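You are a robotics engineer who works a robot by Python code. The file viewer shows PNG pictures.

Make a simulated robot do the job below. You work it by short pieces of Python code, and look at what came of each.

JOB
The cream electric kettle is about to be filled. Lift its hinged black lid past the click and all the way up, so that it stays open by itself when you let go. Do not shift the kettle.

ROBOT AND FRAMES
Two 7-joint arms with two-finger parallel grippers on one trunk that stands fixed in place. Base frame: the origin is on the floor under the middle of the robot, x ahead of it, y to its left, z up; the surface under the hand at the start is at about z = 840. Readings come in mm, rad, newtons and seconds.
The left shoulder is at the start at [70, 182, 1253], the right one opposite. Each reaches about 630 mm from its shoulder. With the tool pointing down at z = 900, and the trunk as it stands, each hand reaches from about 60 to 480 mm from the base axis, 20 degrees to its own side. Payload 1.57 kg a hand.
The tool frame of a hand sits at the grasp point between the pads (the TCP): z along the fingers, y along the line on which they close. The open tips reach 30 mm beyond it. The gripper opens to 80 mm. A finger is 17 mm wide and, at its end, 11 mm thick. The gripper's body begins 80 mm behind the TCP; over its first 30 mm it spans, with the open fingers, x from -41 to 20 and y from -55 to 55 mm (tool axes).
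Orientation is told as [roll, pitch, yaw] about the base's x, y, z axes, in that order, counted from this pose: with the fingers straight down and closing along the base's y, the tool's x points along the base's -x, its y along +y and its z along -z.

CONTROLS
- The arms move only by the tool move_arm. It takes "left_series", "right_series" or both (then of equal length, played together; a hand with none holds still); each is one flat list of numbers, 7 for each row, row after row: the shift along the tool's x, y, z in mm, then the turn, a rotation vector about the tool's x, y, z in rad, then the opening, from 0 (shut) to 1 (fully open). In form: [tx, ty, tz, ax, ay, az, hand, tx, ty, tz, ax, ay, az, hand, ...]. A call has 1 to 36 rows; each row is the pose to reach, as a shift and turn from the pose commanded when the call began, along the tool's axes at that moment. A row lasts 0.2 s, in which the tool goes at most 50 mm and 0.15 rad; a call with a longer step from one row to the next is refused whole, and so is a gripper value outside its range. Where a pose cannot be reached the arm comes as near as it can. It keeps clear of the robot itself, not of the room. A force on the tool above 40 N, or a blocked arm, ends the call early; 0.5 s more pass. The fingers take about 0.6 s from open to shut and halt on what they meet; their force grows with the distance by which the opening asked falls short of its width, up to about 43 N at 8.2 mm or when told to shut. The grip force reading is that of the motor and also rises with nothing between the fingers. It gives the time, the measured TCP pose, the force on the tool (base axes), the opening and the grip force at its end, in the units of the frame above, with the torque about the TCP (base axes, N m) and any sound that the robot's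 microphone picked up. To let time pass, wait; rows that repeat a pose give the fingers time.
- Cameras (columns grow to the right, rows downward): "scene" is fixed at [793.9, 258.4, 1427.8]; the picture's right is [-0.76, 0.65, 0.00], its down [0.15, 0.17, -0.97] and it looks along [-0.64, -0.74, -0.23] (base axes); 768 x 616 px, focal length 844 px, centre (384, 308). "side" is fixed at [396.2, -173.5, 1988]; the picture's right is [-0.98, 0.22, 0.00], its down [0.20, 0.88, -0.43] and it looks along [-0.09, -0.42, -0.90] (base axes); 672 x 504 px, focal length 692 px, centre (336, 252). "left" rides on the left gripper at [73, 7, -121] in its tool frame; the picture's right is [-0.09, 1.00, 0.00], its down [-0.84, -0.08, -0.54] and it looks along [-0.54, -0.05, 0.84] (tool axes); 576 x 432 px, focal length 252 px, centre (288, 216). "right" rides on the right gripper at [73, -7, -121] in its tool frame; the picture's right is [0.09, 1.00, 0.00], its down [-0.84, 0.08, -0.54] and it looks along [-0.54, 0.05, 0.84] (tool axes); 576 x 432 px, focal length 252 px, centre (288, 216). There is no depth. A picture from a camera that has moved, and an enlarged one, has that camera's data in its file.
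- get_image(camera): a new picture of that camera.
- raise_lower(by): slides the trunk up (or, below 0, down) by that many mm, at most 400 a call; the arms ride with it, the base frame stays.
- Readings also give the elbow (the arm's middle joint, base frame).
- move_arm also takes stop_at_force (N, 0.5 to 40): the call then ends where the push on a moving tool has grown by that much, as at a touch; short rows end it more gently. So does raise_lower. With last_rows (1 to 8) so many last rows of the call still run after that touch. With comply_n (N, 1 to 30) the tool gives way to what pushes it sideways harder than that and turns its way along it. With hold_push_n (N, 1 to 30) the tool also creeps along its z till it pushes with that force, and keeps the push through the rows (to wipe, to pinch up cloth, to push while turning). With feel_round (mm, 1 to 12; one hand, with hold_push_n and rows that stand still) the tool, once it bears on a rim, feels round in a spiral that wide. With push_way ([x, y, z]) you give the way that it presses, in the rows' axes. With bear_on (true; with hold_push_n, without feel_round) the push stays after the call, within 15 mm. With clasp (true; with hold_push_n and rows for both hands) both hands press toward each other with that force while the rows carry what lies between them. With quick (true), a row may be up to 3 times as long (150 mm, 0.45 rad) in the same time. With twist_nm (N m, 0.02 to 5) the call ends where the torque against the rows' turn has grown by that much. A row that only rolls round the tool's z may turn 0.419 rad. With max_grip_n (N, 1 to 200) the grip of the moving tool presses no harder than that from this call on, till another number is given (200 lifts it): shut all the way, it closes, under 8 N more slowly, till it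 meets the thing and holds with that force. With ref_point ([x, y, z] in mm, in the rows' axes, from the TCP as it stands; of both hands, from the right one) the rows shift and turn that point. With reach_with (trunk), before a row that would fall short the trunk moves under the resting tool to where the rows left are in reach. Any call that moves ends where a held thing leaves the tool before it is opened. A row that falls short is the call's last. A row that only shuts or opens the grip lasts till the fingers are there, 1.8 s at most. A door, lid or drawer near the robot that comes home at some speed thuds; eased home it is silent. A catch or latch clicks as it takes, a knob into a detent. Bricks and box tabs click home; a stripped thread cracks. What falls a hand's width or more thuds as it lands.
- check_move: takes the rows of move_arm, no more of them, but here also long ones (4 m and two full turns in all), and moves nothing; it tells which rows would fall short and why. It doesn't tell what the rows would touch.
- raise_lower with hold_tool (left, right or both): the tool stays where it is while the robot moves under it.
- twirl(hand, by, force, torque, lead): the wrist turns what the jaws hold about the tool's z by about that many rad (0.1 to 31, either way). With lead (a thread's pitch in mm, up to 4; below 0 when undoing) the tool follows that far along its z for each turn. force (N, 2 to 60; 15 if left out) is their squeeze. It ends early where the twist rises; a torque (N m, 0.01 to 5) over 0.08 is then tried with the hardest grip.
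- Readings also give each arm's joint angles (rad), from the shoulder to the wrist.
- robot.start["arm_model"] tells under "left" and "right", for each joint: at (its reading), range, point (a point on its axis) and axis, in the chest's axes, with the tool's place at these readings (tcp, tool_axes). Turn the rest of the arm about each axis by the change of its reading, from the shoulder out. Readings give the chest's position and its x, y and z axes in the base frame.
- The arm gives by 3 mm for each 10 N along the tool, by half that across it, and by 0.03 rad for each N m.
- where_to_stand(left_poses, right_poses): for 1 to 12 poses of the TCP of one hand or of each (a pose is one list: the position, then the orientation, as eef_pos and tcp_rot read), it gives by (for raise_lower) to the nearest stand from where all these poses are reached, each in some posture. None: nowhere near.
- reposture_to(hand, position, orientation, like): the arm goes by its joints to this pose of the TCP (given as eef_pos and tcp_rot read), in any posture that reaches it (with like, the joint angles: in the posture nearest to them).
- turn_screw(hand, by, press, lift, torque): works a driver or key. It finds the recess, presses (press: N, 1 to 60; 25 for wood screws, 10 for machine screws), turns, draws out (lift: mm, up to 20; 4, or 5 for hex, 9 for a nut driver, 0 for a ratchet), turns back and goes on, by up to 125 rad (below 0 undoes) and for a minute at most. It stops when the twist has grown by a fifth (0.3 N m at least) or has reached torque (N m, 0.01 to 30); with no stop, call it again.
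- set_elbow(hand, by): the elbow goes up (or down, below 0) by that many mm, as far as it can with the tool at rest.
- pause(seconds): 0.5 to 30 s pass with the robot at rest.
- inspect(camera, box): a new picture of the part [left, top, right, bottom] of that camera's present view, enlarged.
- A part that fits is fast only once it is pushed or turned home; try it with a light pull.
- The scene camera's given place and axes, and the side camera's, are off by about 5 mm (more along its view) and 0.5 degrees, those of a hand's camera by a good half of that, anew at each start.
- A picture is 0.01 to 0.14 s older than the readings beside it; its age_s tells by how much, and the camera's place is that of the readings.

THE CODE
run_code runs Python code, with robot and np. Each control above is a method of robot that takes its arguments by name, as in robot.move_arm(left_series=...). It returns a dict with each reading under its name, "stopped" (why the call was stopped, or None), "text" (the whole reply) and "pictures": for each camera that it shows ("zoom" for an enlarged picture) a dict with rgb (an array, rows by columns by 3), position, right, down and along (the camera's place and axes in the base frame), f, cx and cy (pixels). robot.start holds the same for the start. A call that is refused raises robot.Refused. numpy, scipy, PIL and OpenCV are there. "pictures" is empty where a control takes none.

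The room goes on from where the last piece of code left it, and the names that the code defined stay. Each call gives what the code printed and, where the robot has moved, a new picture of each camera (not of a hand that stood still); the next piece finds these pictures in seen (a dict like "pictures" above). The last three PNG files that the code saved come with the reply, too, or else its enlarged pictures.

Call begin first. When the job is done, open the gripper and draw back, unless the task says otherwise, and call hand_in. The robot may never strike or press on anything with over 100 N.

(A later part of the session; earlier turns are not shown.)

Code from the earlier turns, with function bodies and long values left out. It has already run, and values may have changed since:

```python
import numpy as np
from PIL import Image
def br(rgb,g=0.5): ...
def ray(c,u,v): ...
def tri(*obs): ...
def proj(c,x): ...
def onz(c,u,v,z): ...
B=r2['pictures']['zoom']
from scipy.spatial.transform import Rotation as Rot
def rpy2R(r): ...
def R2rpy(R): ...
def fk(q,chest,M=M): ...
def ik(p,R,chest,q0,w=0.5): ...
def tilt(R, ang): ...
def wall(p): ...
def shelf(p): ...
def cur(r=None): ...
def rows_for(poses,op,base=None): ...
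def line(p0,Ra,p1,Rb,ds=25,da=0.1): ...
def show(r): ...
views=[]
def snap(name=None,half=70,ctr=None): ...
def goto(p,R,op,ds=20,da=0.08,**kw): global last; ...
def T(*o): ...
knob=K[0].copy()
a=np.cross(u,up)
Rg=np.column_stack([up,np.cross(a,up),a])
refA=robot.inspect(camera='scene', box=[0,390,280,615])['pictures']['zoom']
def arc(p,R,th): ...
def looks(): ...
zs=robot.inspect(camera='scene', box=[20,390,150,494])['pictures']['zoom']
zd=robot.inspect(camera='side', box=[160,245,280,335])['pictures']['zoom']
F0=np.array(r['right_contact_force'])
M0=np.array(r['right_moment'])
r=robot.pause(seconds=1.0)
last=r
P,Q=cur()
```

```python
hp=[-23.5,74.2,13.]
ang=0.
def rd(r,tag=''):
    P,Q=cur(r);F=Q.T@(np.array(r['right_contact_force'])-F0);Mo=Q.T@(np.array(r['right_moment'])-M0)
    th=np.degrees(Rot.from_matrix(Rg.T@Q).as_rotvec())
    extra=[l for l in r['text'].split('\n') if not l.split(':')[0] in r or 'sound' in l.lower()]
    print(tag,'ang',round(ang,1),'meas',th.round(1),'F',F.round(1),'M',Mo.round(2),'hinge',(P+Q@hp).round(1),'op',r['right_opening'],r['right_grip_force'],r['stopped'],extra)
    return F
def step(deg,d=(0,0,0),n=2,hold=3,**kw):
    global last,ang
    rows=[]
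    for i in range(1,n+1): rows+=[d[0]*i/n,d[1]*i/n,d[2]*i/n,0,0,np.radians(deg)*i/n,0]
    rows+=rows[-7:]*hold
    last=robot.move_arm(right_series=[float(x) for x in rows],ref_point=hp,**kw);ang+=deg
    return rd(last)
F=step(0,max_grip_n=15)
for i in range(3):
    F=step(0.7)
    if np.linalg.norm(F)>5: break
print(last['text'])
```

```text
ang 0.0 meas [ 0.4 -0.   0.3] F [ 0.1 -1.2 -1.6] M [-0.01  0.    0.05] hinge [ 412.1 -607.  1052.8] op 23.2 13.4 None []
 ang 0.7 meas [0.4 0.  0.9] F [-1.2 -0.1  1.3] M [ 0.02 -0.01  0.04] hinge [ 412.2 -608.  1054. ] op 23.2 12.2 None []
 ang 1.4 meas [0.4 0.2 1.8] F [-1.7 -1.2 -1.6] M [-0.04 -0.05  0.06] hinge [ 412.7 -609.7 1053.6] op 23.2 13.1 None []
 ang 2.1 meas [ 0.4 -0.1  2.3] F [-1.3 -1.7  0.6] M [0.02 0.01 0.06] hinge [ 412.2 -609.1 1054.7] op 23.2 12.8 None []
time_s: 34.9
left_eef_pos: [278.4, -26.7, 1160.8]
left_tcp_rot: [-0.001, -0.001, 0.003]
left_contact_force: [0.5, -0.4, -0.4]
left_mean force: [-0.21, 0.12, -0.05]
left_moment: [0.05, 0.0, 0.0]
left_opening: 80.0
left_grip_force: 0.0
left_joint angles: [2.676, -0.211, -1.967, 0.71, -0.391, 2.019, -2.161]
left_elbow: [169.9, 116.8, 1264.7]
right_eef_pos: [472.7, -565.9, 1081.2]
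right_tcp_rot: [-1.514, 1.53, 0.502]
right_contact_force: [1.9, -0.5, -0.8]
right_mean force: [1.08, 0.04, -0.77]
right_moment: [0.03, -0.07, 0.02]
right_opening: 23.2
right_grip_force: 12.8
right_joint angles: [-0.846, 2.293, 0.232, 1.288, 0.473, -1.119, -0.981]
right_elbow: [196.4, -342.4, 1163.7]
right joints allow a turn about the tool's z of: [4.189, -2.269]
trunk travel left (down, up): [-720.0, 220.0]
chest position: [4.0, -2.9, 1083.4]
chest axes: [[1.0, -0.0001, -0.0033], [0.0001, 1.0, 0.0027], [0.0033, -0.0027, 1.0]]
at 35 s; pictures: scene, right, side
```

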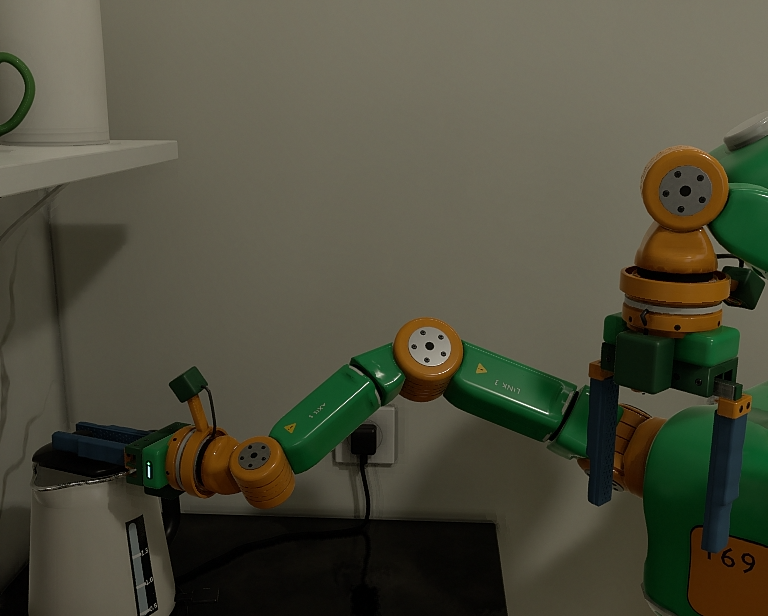

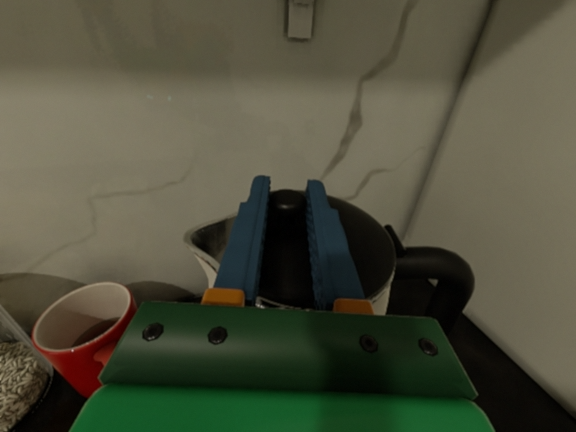

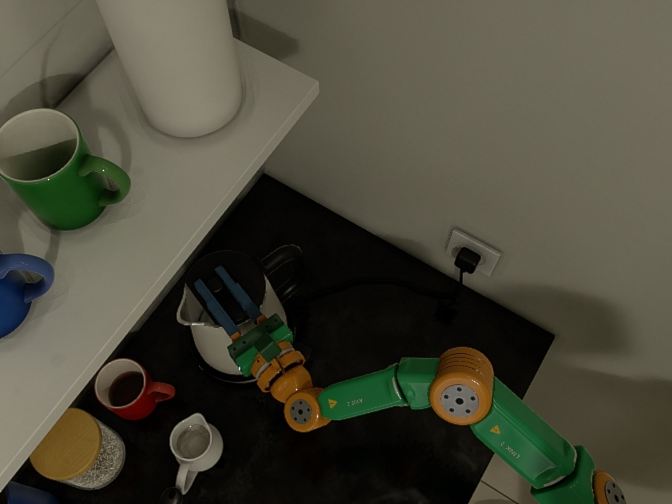

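```python
import cv2
def kshift():
    z=robot.inspect(camera='scene', box=[0,390,280,615])['pictures']['zoom']
    g=lambda im: cv2.GaussianBlur(cv2.cvtColor(im,cv2.COLOR_RGB2GRAY).astype(np.float32),(0,0),1.2)
    A_=g(refA['rgb']);B_=g(z['rgb']);out=[]
    for (x0,y0,x1,y1) in ((345,440,450,600),):
        m=cv2.matchTemplate(B_[y0-14:y1+14,x0-20:x1+20],A_[y0:y1,x0:x1],cv2.TM_CCOEFF_NORMED)
        m=cv2.resize(m,None,fx=8,fy=8,interpolation=cv2.INTER_CUBIC)
        j,i=np.unravel_index(m.argmax(),m.shape);out.append((round(((i+.5)/8-.5-20)*900/z['f'],2),round(((j+.5)/8-.5-14)*900/z['f'],2),round(float(m.max()),2)))
    print('kettle shift mm (right, down, score)',out)
def rd(r,tag=''):
    P,Q=cur(r);F=Q.T@(np.array(r.get('right_mean force',r['right_contact_force']))-F0);Mo=Q.T@(np.array(r['right_moment'])-M0)
    th=np.degrees(Rot.from_matrix(Rg.T@Q).as_rotvec())
    extra=[l for l in r['text'].split('\n') if not l.split(':')[0] in r or 'sound' in l.lower()]
    print(tag,'ang',round(ang,1),'meas',th.round(1),'F',F.round(1),'M',Mo.round(2),'hinge',(P+Q@hp).round(1),'op',r['right_opening'],r['right_grip_force'],r['stopped'],extra)
    return F
kshift()
for i in range(5):
    F=step(2,hold=4)
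    if np.linalg.norm(F)>4: break
kshift()
looks()
```

```text
kettle shift mm (right, down, score) [(np.float64(0.46), np.float64(-0.12), 1.0)]
 ang 4.1 meas [0.4 0.  4.2] F [-1.9 -1.  -1.5] M [-0.04 -0.02  0.04] hinge [ 412.7 -608.3 1053.9] op 23.2 12.9 None []
 ang 6.1 meas [0.5 0.1 6.1] F [ 0.7 -2.   0.3] M [ 0.02  0.02 -0.1 ] hinge [ 412.2 -607.8 1054.3] op 23.2 12.6 None []
 ang 8.1 meas [0.6 0.1 8. ] F [ 0.7 -1.9  0.6] M [ 0.05  0.02 -0.06] hinge [ 410.6 -608.7 1053.5] op 23.2 12.3 None []
 ang 10.1 meas [ 0.4  0.  10.2] F [-0.4 -2.1 -0.9] M [ 0.02 -0.02 -0.01] hinge [ 412.2 -609.5 1053.6] op 23.2 12.7 None []
 ang 12.1 meas [ 0.4  0.  12.1] F [ 0.  -1.9  0.3] M [ 0.02  0.01 -0.03] hinge [ 412.5 -608.4 1053.7] op 23.2 12.7 None []
kettle shift mm (right, down, score) [(np.float64(1.05), np.float64(-0.46), 0.99)]
7 (432, 576, 3) [ 407.7 -461.7 1165.7] 806.2 288.0 272.0
at 41 s; pictures: scene, right, side, a.png, b.png, c.png
```

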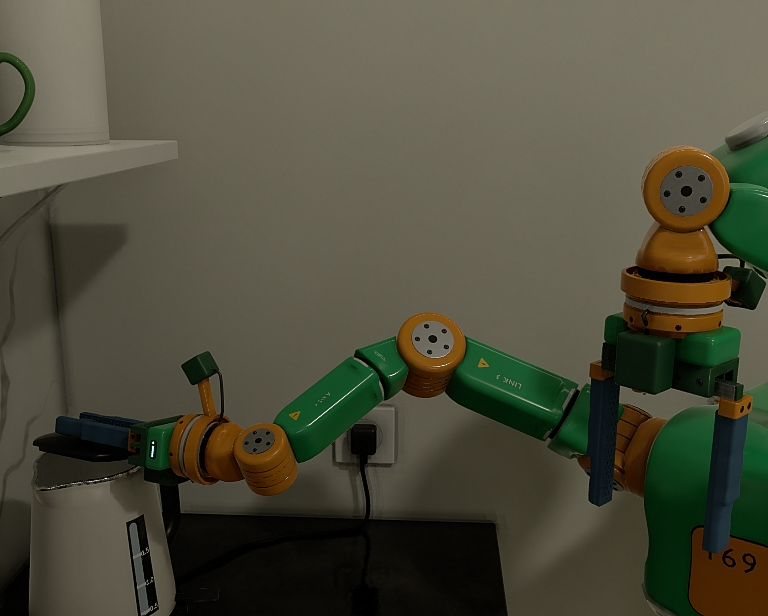

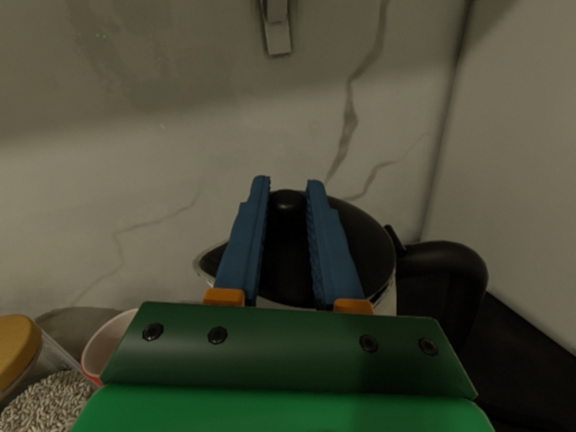

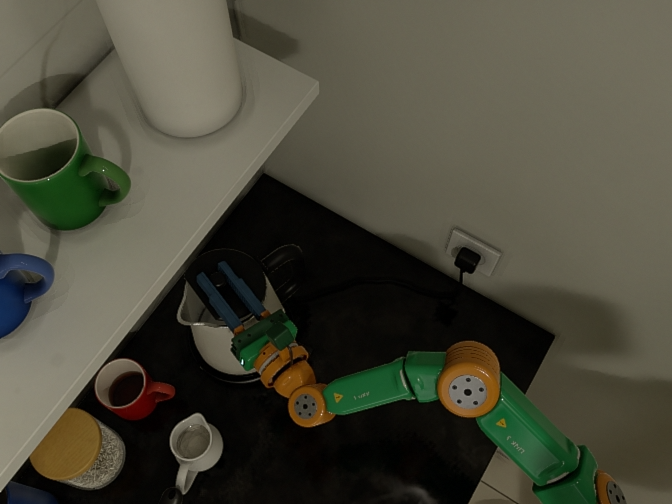

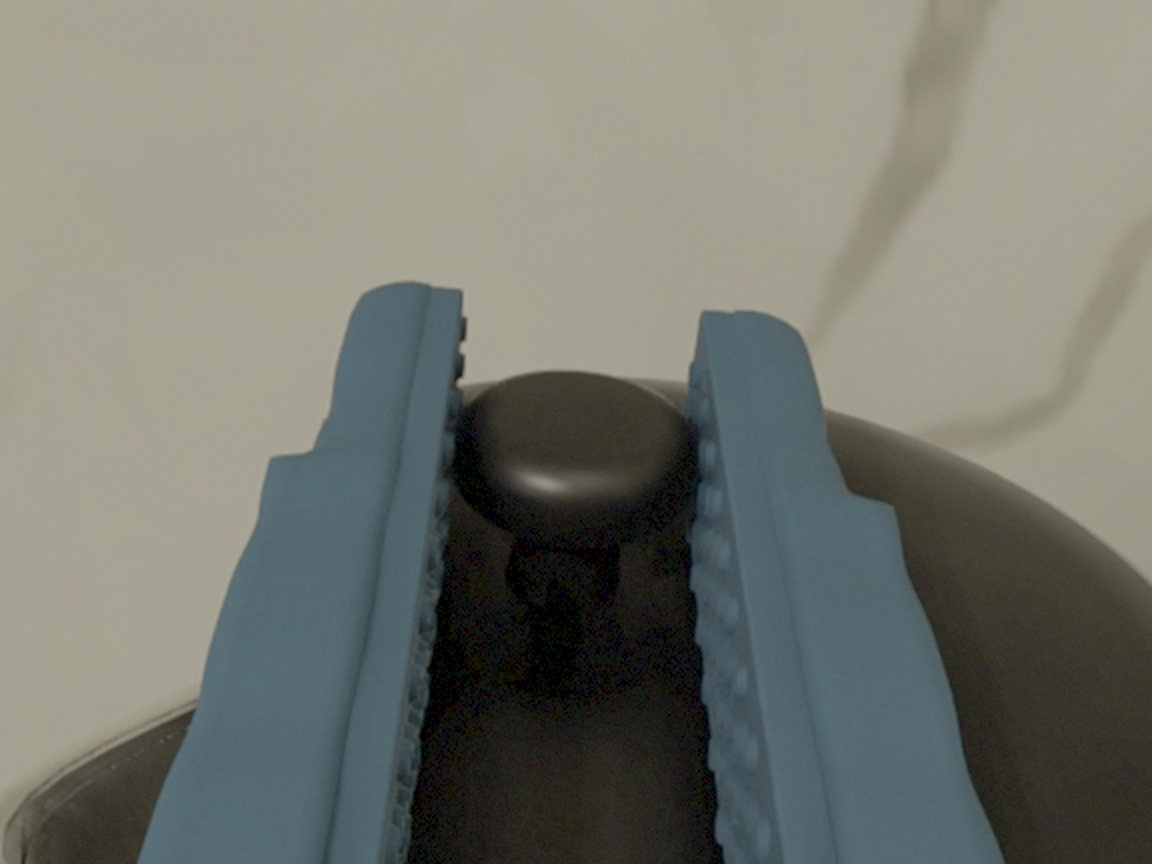

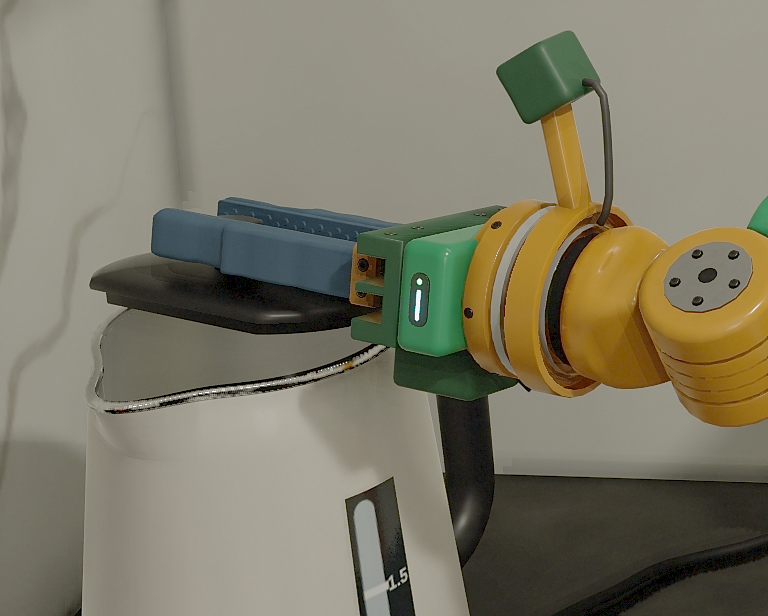

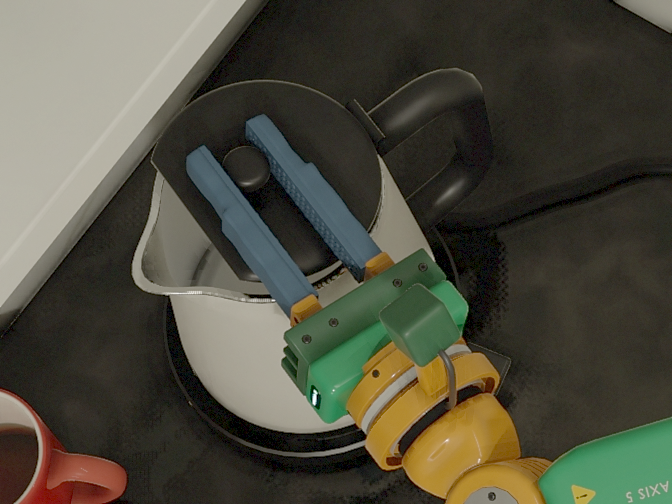

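```python
for i in range(2):
    F=step(0,d=(0,-0.7,0),hold=5); kshift()
```

```text
ang 12.1 meas [ 0.4  0.  12. ] F [ 0.5 -1.9  0. ] M [ 0.06  0.04 -0.01] hinge [ 412.4 -608.4 1053.9] op 23.2 12.4 None []
kettle shift mm (right, down, score) [(np.float64(1.24), np.float64(-0.27), 0.98)]
 ang 12.1 meas [ 0.3  0.  12.1] F [-0.4 -0.9 -0.5] M [ 0.06 -0.03 -0.06] hinge [ 412.7 -608.3 1053.7] op 23.2 12.2 None []
kettle shift mm (right, down, score) [(np.float64(1.1), np.float64(-0.27), 0.99)]
at 44 s; pictures: scene, side, 073_zoom.png, 075_zoom.png
```

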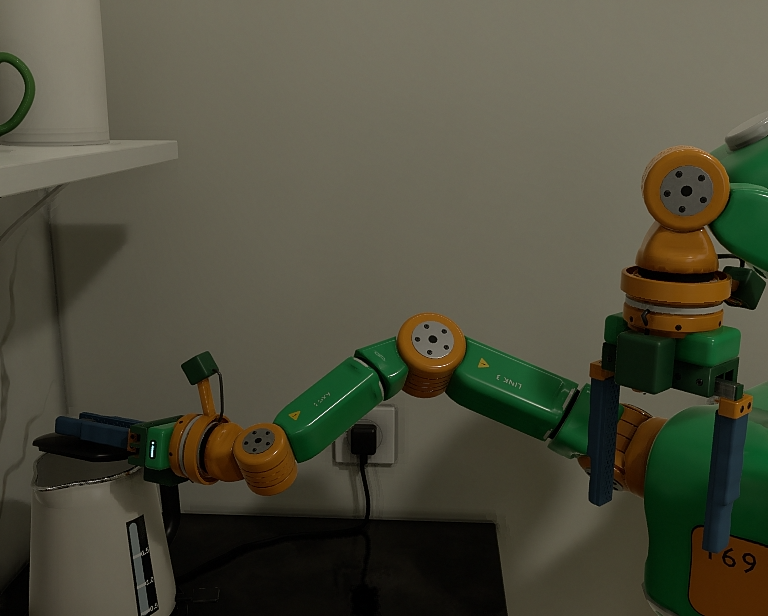

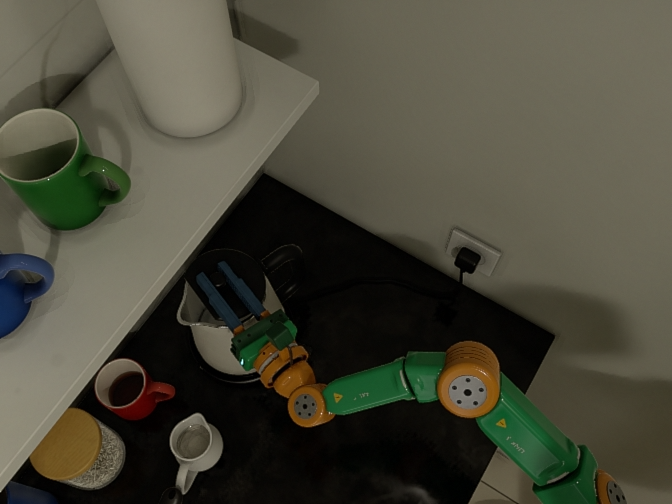

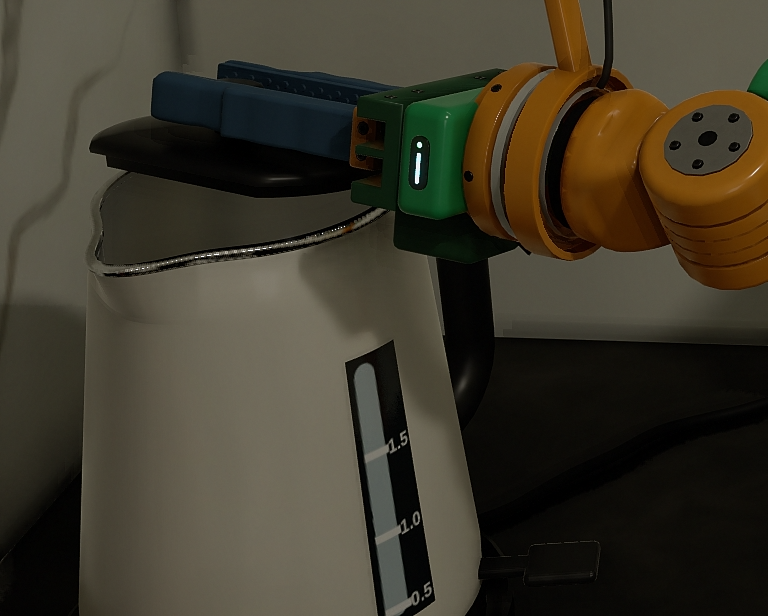

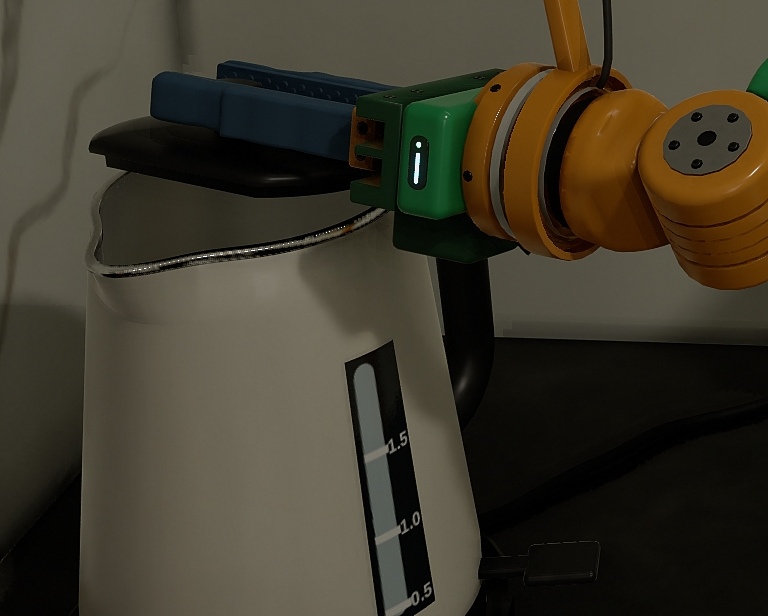

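```python
def mt(A_,B_,box,f,dist,s=10):
    g=lambda im: cv2.GaussianBlur(cv2.cvtColor(br(im),cv2.COLOR_RGB2GRAY).astype(np.float32),(0,0),1.0)
    x0,y0,x1,y1=box
    m=cv2.matchTemplate(g(B_)[y0-s:y1+s,x0-s:x1+s],g(A_)[y0:y1,x0:x1],cv2.TM_CCOEFF_NORMED)
    m=cv2.resize(m,None,fx=9,fy=9,interpolation=cv2.INTER_CUBIC)
    j,i=np.unravel_index(m.argmax(),m.shape)
    return [round(float(((i+.5)/9-.5-s)*dist/f),2),round(float(((j+.5)/9-.5-s)*dist/f),2),round(float(m.max()),2)]
def kside(save=None):
    z=robot.inspect(camera='side', box=[150,220,350,400])['pictures']['zoom']
    print({n:mt(B['rgb'],z['rgb'],b,z['f'],d) for n,b,d in (('spout',(122,245,175,300),1010),('handle',(430,60,495,110),1010),('foot',(185,370,270,435),1200),('base',(190,415,280,470),1220))})
    if save:
        Image.fromarray(np.dstack([br(B['rgb'])[...,1],br(z['rgb'])[...,1],br(z['rgb'])[...,1]])).resize((1344,1008),Image.LANCZOS).save(save)
kside('a.png')
```

```text
{'spout': [0.87, 0.64, 1.0], 'handle': [0.23, -0.29, 1.0], 'foot': [0.76, 0.34, 1.0], 'base': [0.84, 0.28, 1.0]}
at 44 s; pictures: a.png
```

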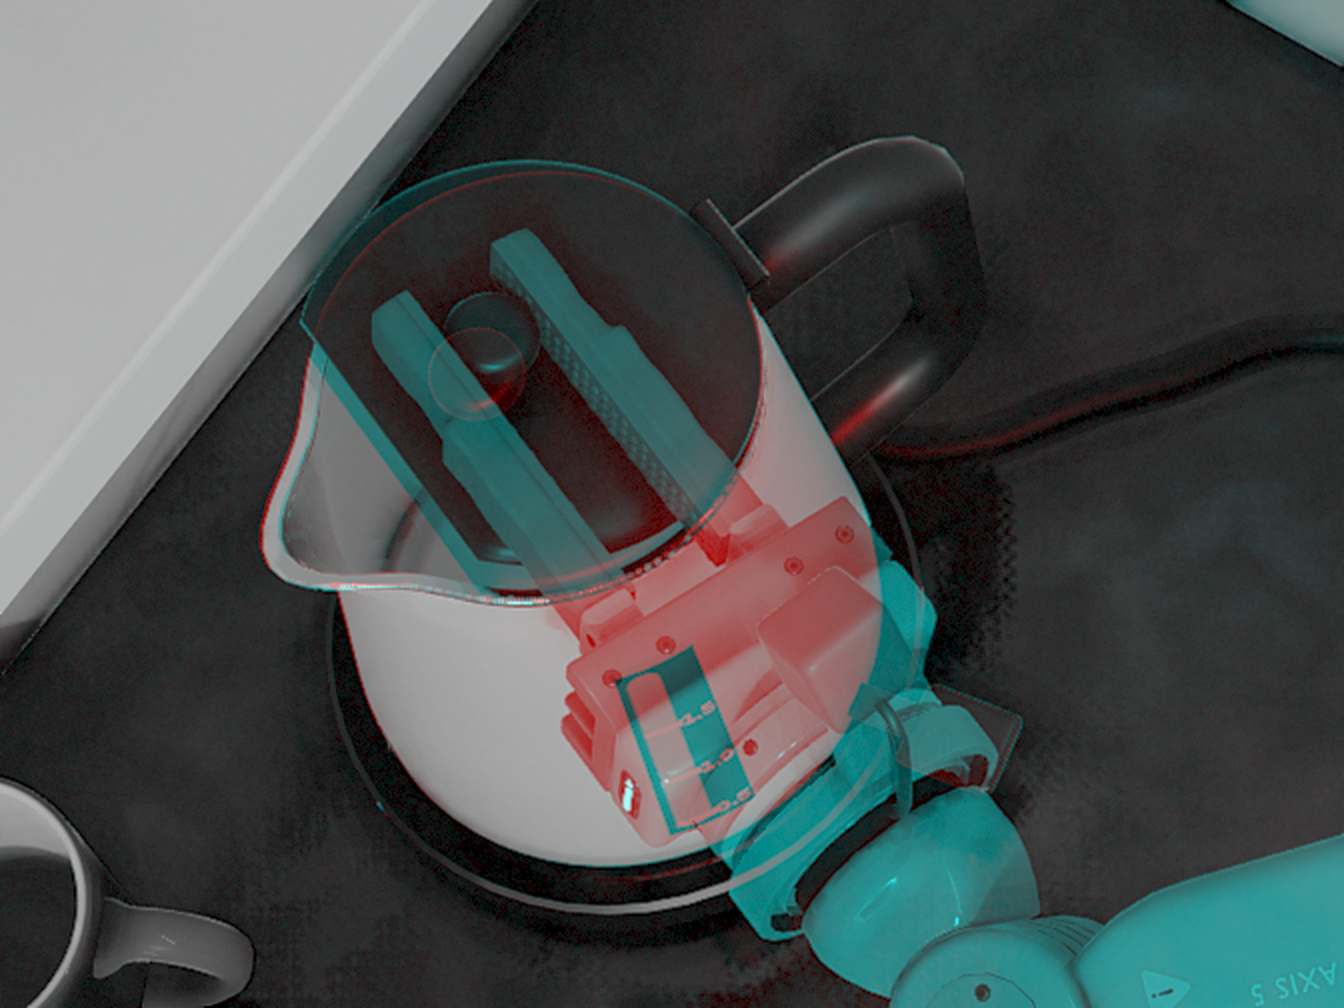

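```python
F0=np.zeros(3);M0=np.zeros(3)
F=rd(last)
def go_on(to,dd=4,lim=3.5):
    global F
    while ang<to-0.5:
        d=(0,float(np.clip(0.45*F[1],-0.9,0.9)),float(np.clip(0.3*F[2],-0.6,0.6)))
        F=step(dd,d=d,n=3,hold=4)
        if np.linalg.norm(F)>lim or last['stopped']: break
go_on(28);kshift();kside()
go_on(44);kshift();kside('a.png')
```

```text
ang 12.1 meas [ 0.3  0.  12.1] F [ 0.1 -0.8  0.2] M [ 0.06 -0.04 -0.05] hinge [ 412.7 -608.3 1053.7] op 23.2 12.2 None []
 ang 16.1 meas [ 0.5  0.  16.1] F [0.3 1.4 0.2] M [-0.01 -0.02 -0.02] hinge [ 412.2 -607.4 1054. ] op 23.2 12.4 None []
 ang 20.1 meas [ 0.5 -0.2 20.3] F [-1.4  0.9 -1.4] M [ 0.01 -0.    0.04] hinge [ 412.3 -609.1 1051.7] op 23.2 12.7 None []
 ang 24.1 meas [ 0.6 -0.1 24. ] F [-1.1  0.2 -1.1] M [-0.   -0.03  0.04] hinge [ 412.4 -607.1 1052.6] op 23.2 12.8 None []
 ang 28.1 meas [ 0.2  0.  28.3] F [-0.  -1.   1.4] M [ 0.03 -0.01 -0.01] hinge [ 411.4 -607.5 1054.8] op 23.2 12.3 None []
kettle shift mm (right, down, score) [(np.float64(1.24), np.float64(-0.22), 0.98)]
{'spout': [0.93, 0.69, 1.0], 'handle': [0.23, -0.23, 0.97], 'foot': [0.48, 0.28, 1.0], 'base': [0.84, 0.35, 1.0]}
 ang 32.1 meas [ 0.6  0.1 32.2] F [ 0.1 -1.7  0.8] M [-0.03 -0.03  0.02] hinge [ 411.8 -608.6 1053.1] op 23.2 13.0 None []
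 ang 36.1 meas [ 0.5 -0.2 36.4] F [-1.2  1.2 -1.5] M [0.03 0.02 0.03] hinge [ 412.2 -608.7 1054. ] op 23.2 12.8 None []
 ang 40.1 meas [ 0.4 -0.  40.4] F [ 1.3 -1.2 -0.2] M [ 0.01 -0.01 -0.09] hinge [ 411.9 -608.6 1053.7] op 23.2 12.6 None []
 ang 44.1 meas [ 0.4 -0.4 44.3] F [-2.3  2.3 -0.8] M [ 0.03 -0.04  0.09] hinge [ 411.8 -608.1 1054.2] op 23.2 12.5 None []
kettle shift mm (right, down, score) [(np.float64(1.05), np.float64(-0.41), 0.98)]
{'spout': [0.69, 0.69, 1.0], 'handle': [-0.12, -0.35, 0.99], 'foot': [0.34, 0.28, 1.0], 'base': [0.42, 0.28, 1.0]}
at 56 s; pictures: scene, right, side, a.png
```

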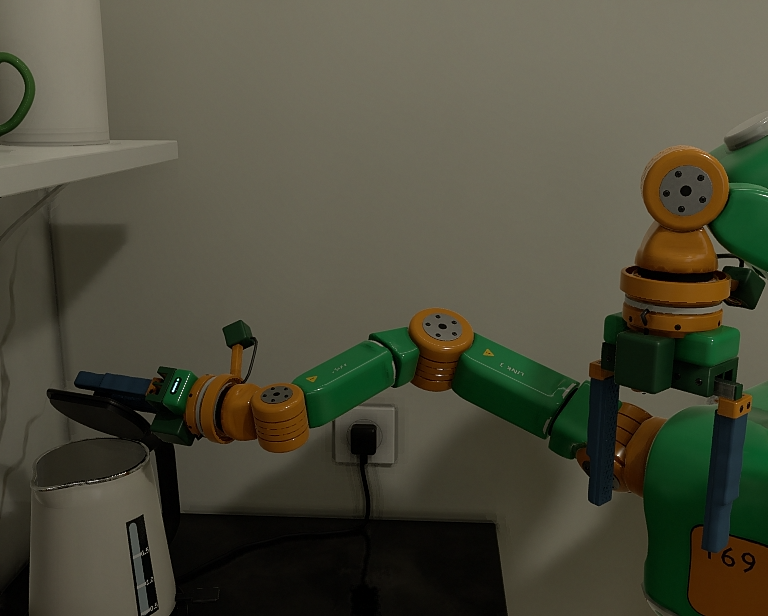

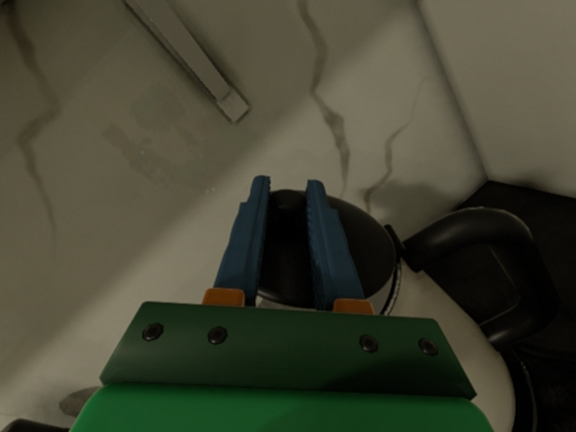

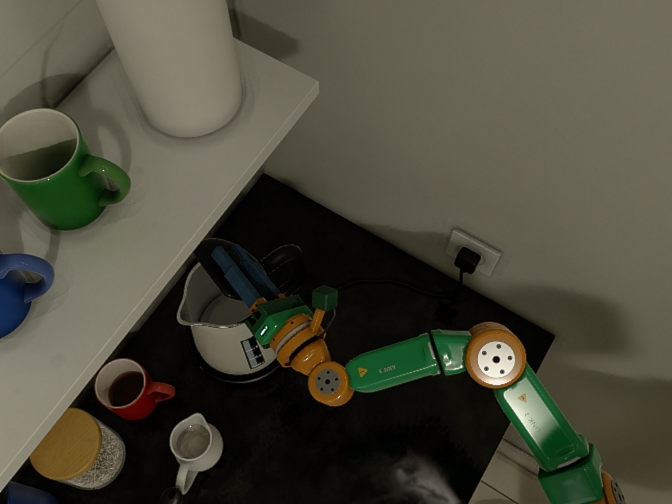

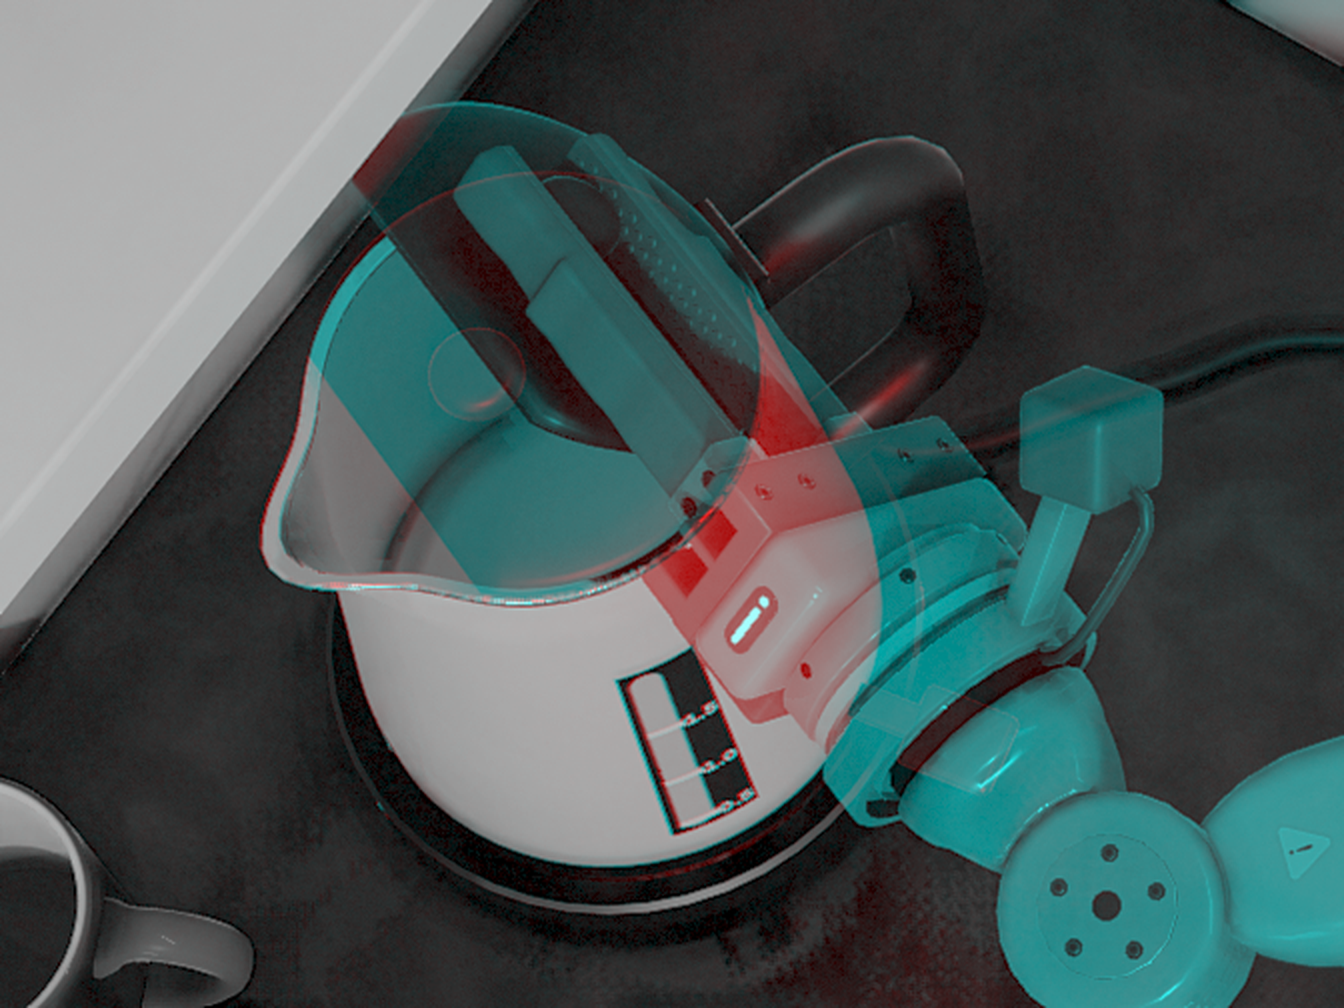

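```python
def go_on(to,dd=4,lim=3.8,g=0.22):
    global F
    while ang<to-0.5:
        d=(0,float(np.clip(g*F[1],-0.7,0.7)),float(np.clip(0.2*F[2],-0.5,0.5)))
        F=step(dd,d=d,n=3,hold=4)
        if np.linalg.norm(F)>lim or last['stopped']: return False
    return True
ok=go_on(60);kshift();kside()
if ok:
    ok=go_on(76);kshift();kside()
looks()
```

```text
ang 48.1 meas [ 0.5 -0.2 48. ] F [-0.4 -1.2  0.4] M [0.06 0.04 0.02] hinge [ 412.1 -607.4 1055.5] op 23.2 12.7 None []
 ang 52.1 meas [ 0.7 -0.2 52.3] F [ 0.2 -1.4 -0.1] M [ 0.01 -0.   -0.  ] hinge [ 413.9 -608.1 1053.3] op 23.2 13.1 None []
 ang 56.1 meas [ 0.4 -0.1 56.3] F [-0.4 -0.2 -0.2] M [ 0.01 -0.04  0.03] hinge [ 412.8 -608.4 1053.7] op 23.2 12.0 None []
 ang 60.1 meas [ 0.5 -0.3 60.4] F [-0.6  0.9 -0.4] M [ 0.06 -0.02  0.01] hinge [ 413.9 -606.  1053.7] op 23.2 12.8 None []
kettle shift mm (right, down, score) [(np.float64(1.29), np.float64(-0.22), 0.99)]
{'spout': [0.87, 0.75, 1.0], 'handle': [-0.12, -0.35, 0.98], 'foot': [0.41, 0.28, 1.0], 'base': [0.49, 0.28, 1.0]}
 ang 64.1 meas [ 0.4 -0.1 64.2] F [-0.  -0.5  0.9] M [0.08 0.   0.03] hinge [ 413.7 -607.6 1054.8] op 23.2 12.7 None []
 ang 68.1 meas [ 0.5 -0.1 68.2] F [ 0.1 -1.7  2. ] M [-0.14  0.01  0.02] hinge [ 412.7 -607.3 1054.9] op 23.2 13.0 None []
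 ang 72.1 meas [ 0.6 -0.1 72.1] F [ 0.4 -0.2 -0.1] M [-0.05 -0.02 -0.07] hinge [ 413.6 -607.5 1054.5] op 23.2 12.6 None []
 ang 76.1 meas [ 0.4 -0.  76.1] F [ 0.4  1.4 -1.1] M [-0.   -0.02 -0.04] hinge [ 412.8 -608.6 1053.8] op 23.2 12.7 None []
kettle shift mm (right, down, score) [(np.float64(1.34), np.float64(-0.22), 0.99)]
{'spout': [0.87, 0.69, 1.0], 'handle': [-0.06, -0.35, 0.96], 'foot': [0.48, 0.28, 1.0], 'base': [0.84, 0.35, 1.0]}
8 (432, 576, 3) [ 288.1 -517.9 1157.4] 806.2 275.2 275.2
at 68 s; pictures: scene, right, side, a.png, b.png, c.png
```

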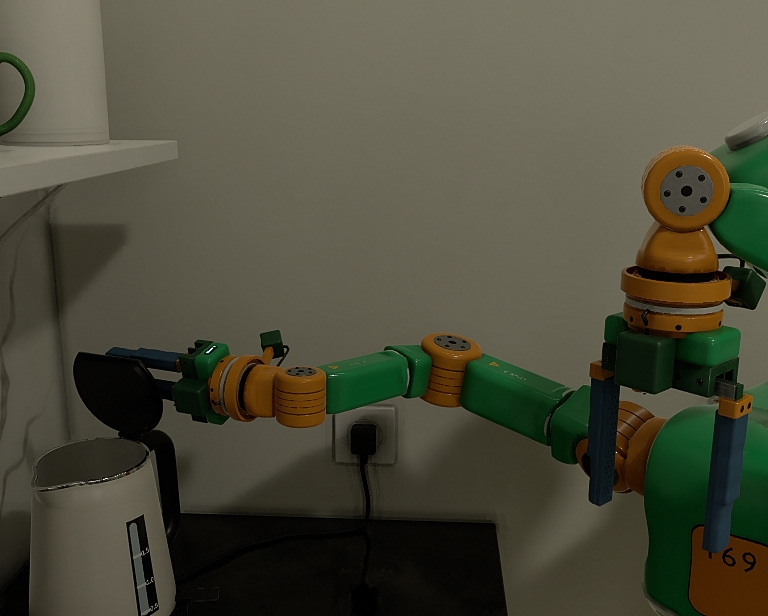

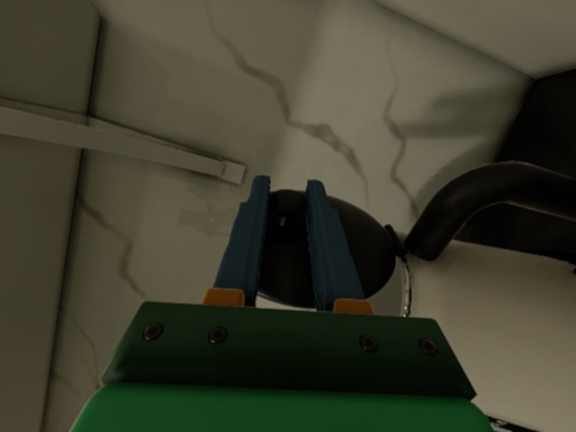

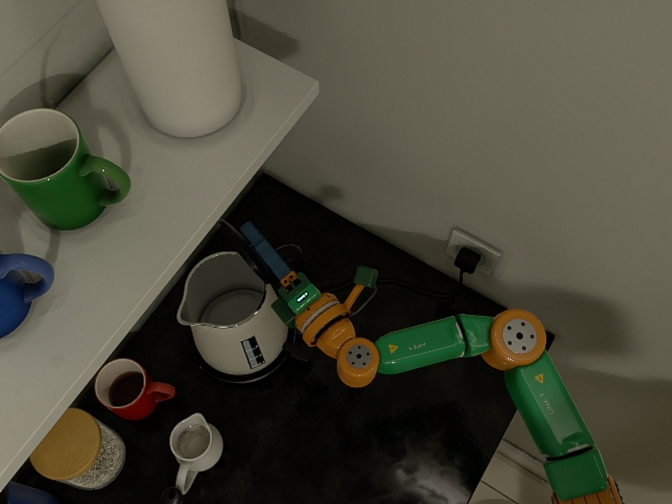

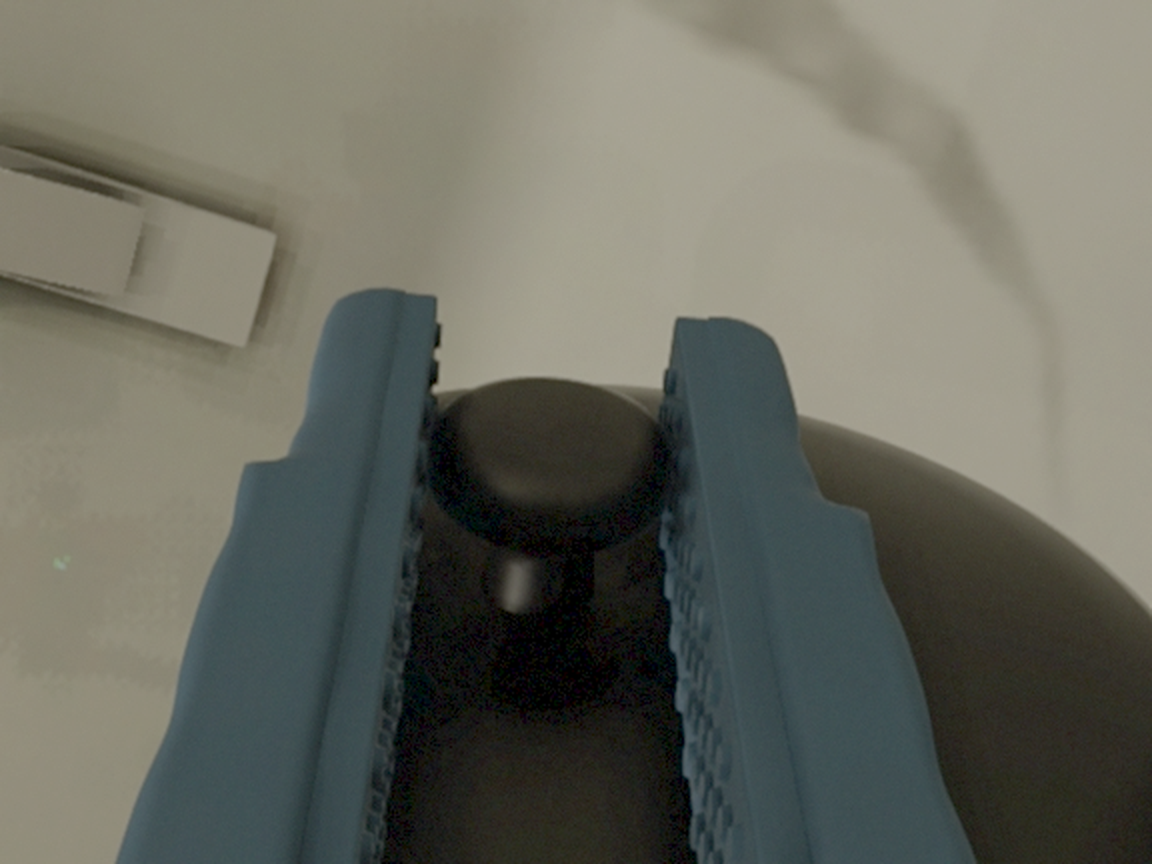

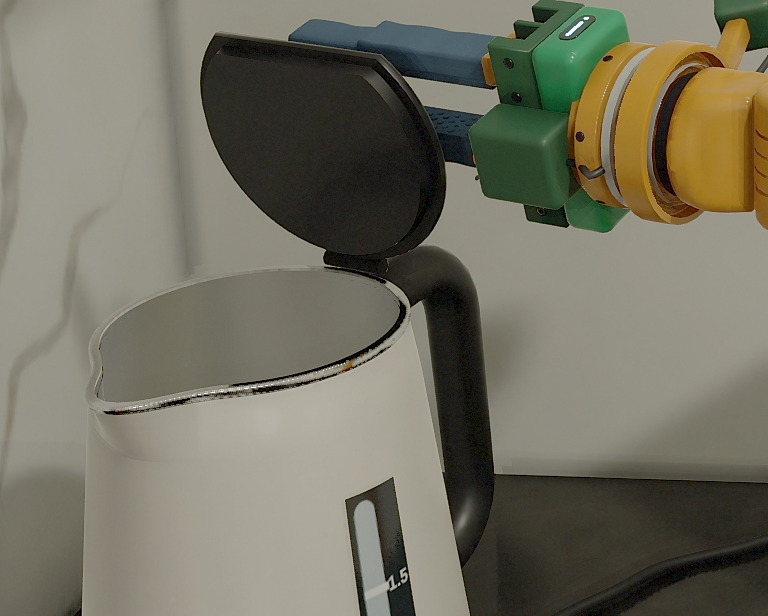

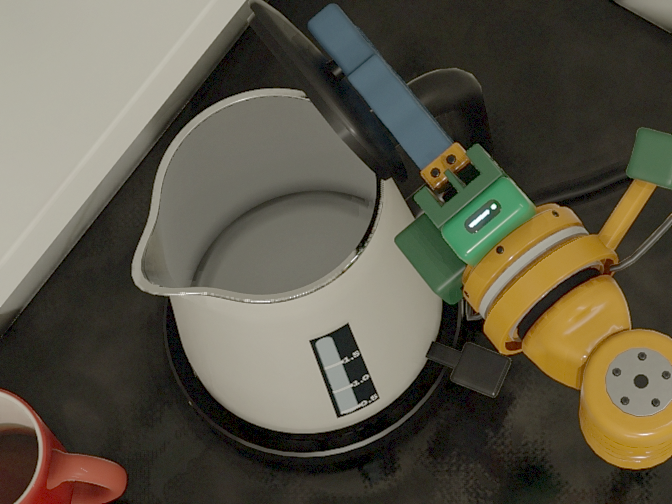

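```python
def spout():
    z=robot.inspect(camera='side', box=[150,220,350,400])['pictures']['zoom']
    return np.array(mt(B['rgb'],z['rgb'],(122,245,175,300),z['f'],1010)[:2])
def mh():
    P,Q=cur();Mo=Q.T@np.array(last['right_moment']);return Mo[2]+0.0235*F[1]+0.0742*F[0]
s0=spout()
def feel(to,dd=2):
    global F
    while ang<to-0.5:
        d=(0,float(np.clip(0.2*F[1],-0.5,0.5)),float(np.clip(0.15*F[2],-0.4,0.4)))
        F=step(dd,d=d,n=3,hold=4); s=spout()
        print('     Mh',round(mh(),3),'spout',s)
        if mh()<-0.15 or np.linalg.norm(F)>3.8 or np.linalg.norm(s-s0)>0.9 or last['stopped']: return False
    return True
feel(100)
looks()
```

```text
ang 78.1 meas [ 0.5 -0.1 78.3] F [ 1.2 -2.5  1.9] M [-0.01  0.03  0.01] hinge [ 413.1 -608.  1054.5] op 23.2 13.2 None []
     Mh 0.042 spout [1.1  0.75]
 ang 80.1 meas [ 0.3 -0.3 80.2] F [ 0.5  2.  -1.4] M [-0.   -0.02 -0.03] hinge [ 413.1 -606.9 1056. ] op 23.2 13.1 None []
     Mh 0.052 spout [0.87 0.75]
 ang 82.1 meas [ 0.5 -0.2 82. ] F [ 1.  -1.6 -0.2] M [ 0.03  0.03 -0.04] hinge [ 413.1 -607.  1054.8] op 23.2 12.4 None []
     Mh 0.0 spout [0.93 0.75]
 ang 84.1 meas [ 0.5 -0.3 84.2] F [-0.9 -0.6  0.2] M [ 0.05 -0.04 -0.08] hinge [ 413.3 -607.1 1055. ] op 23.2 12.4 None []
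     Mh -0.159 spout [ 1.85 -0.75]
9 (432, 576, 3) [ 276.3 -525.3 1146.6] 806.2 281.6 265.6
at 74 s; pictures: scene, right, side, a.png, b.png, c.png
```

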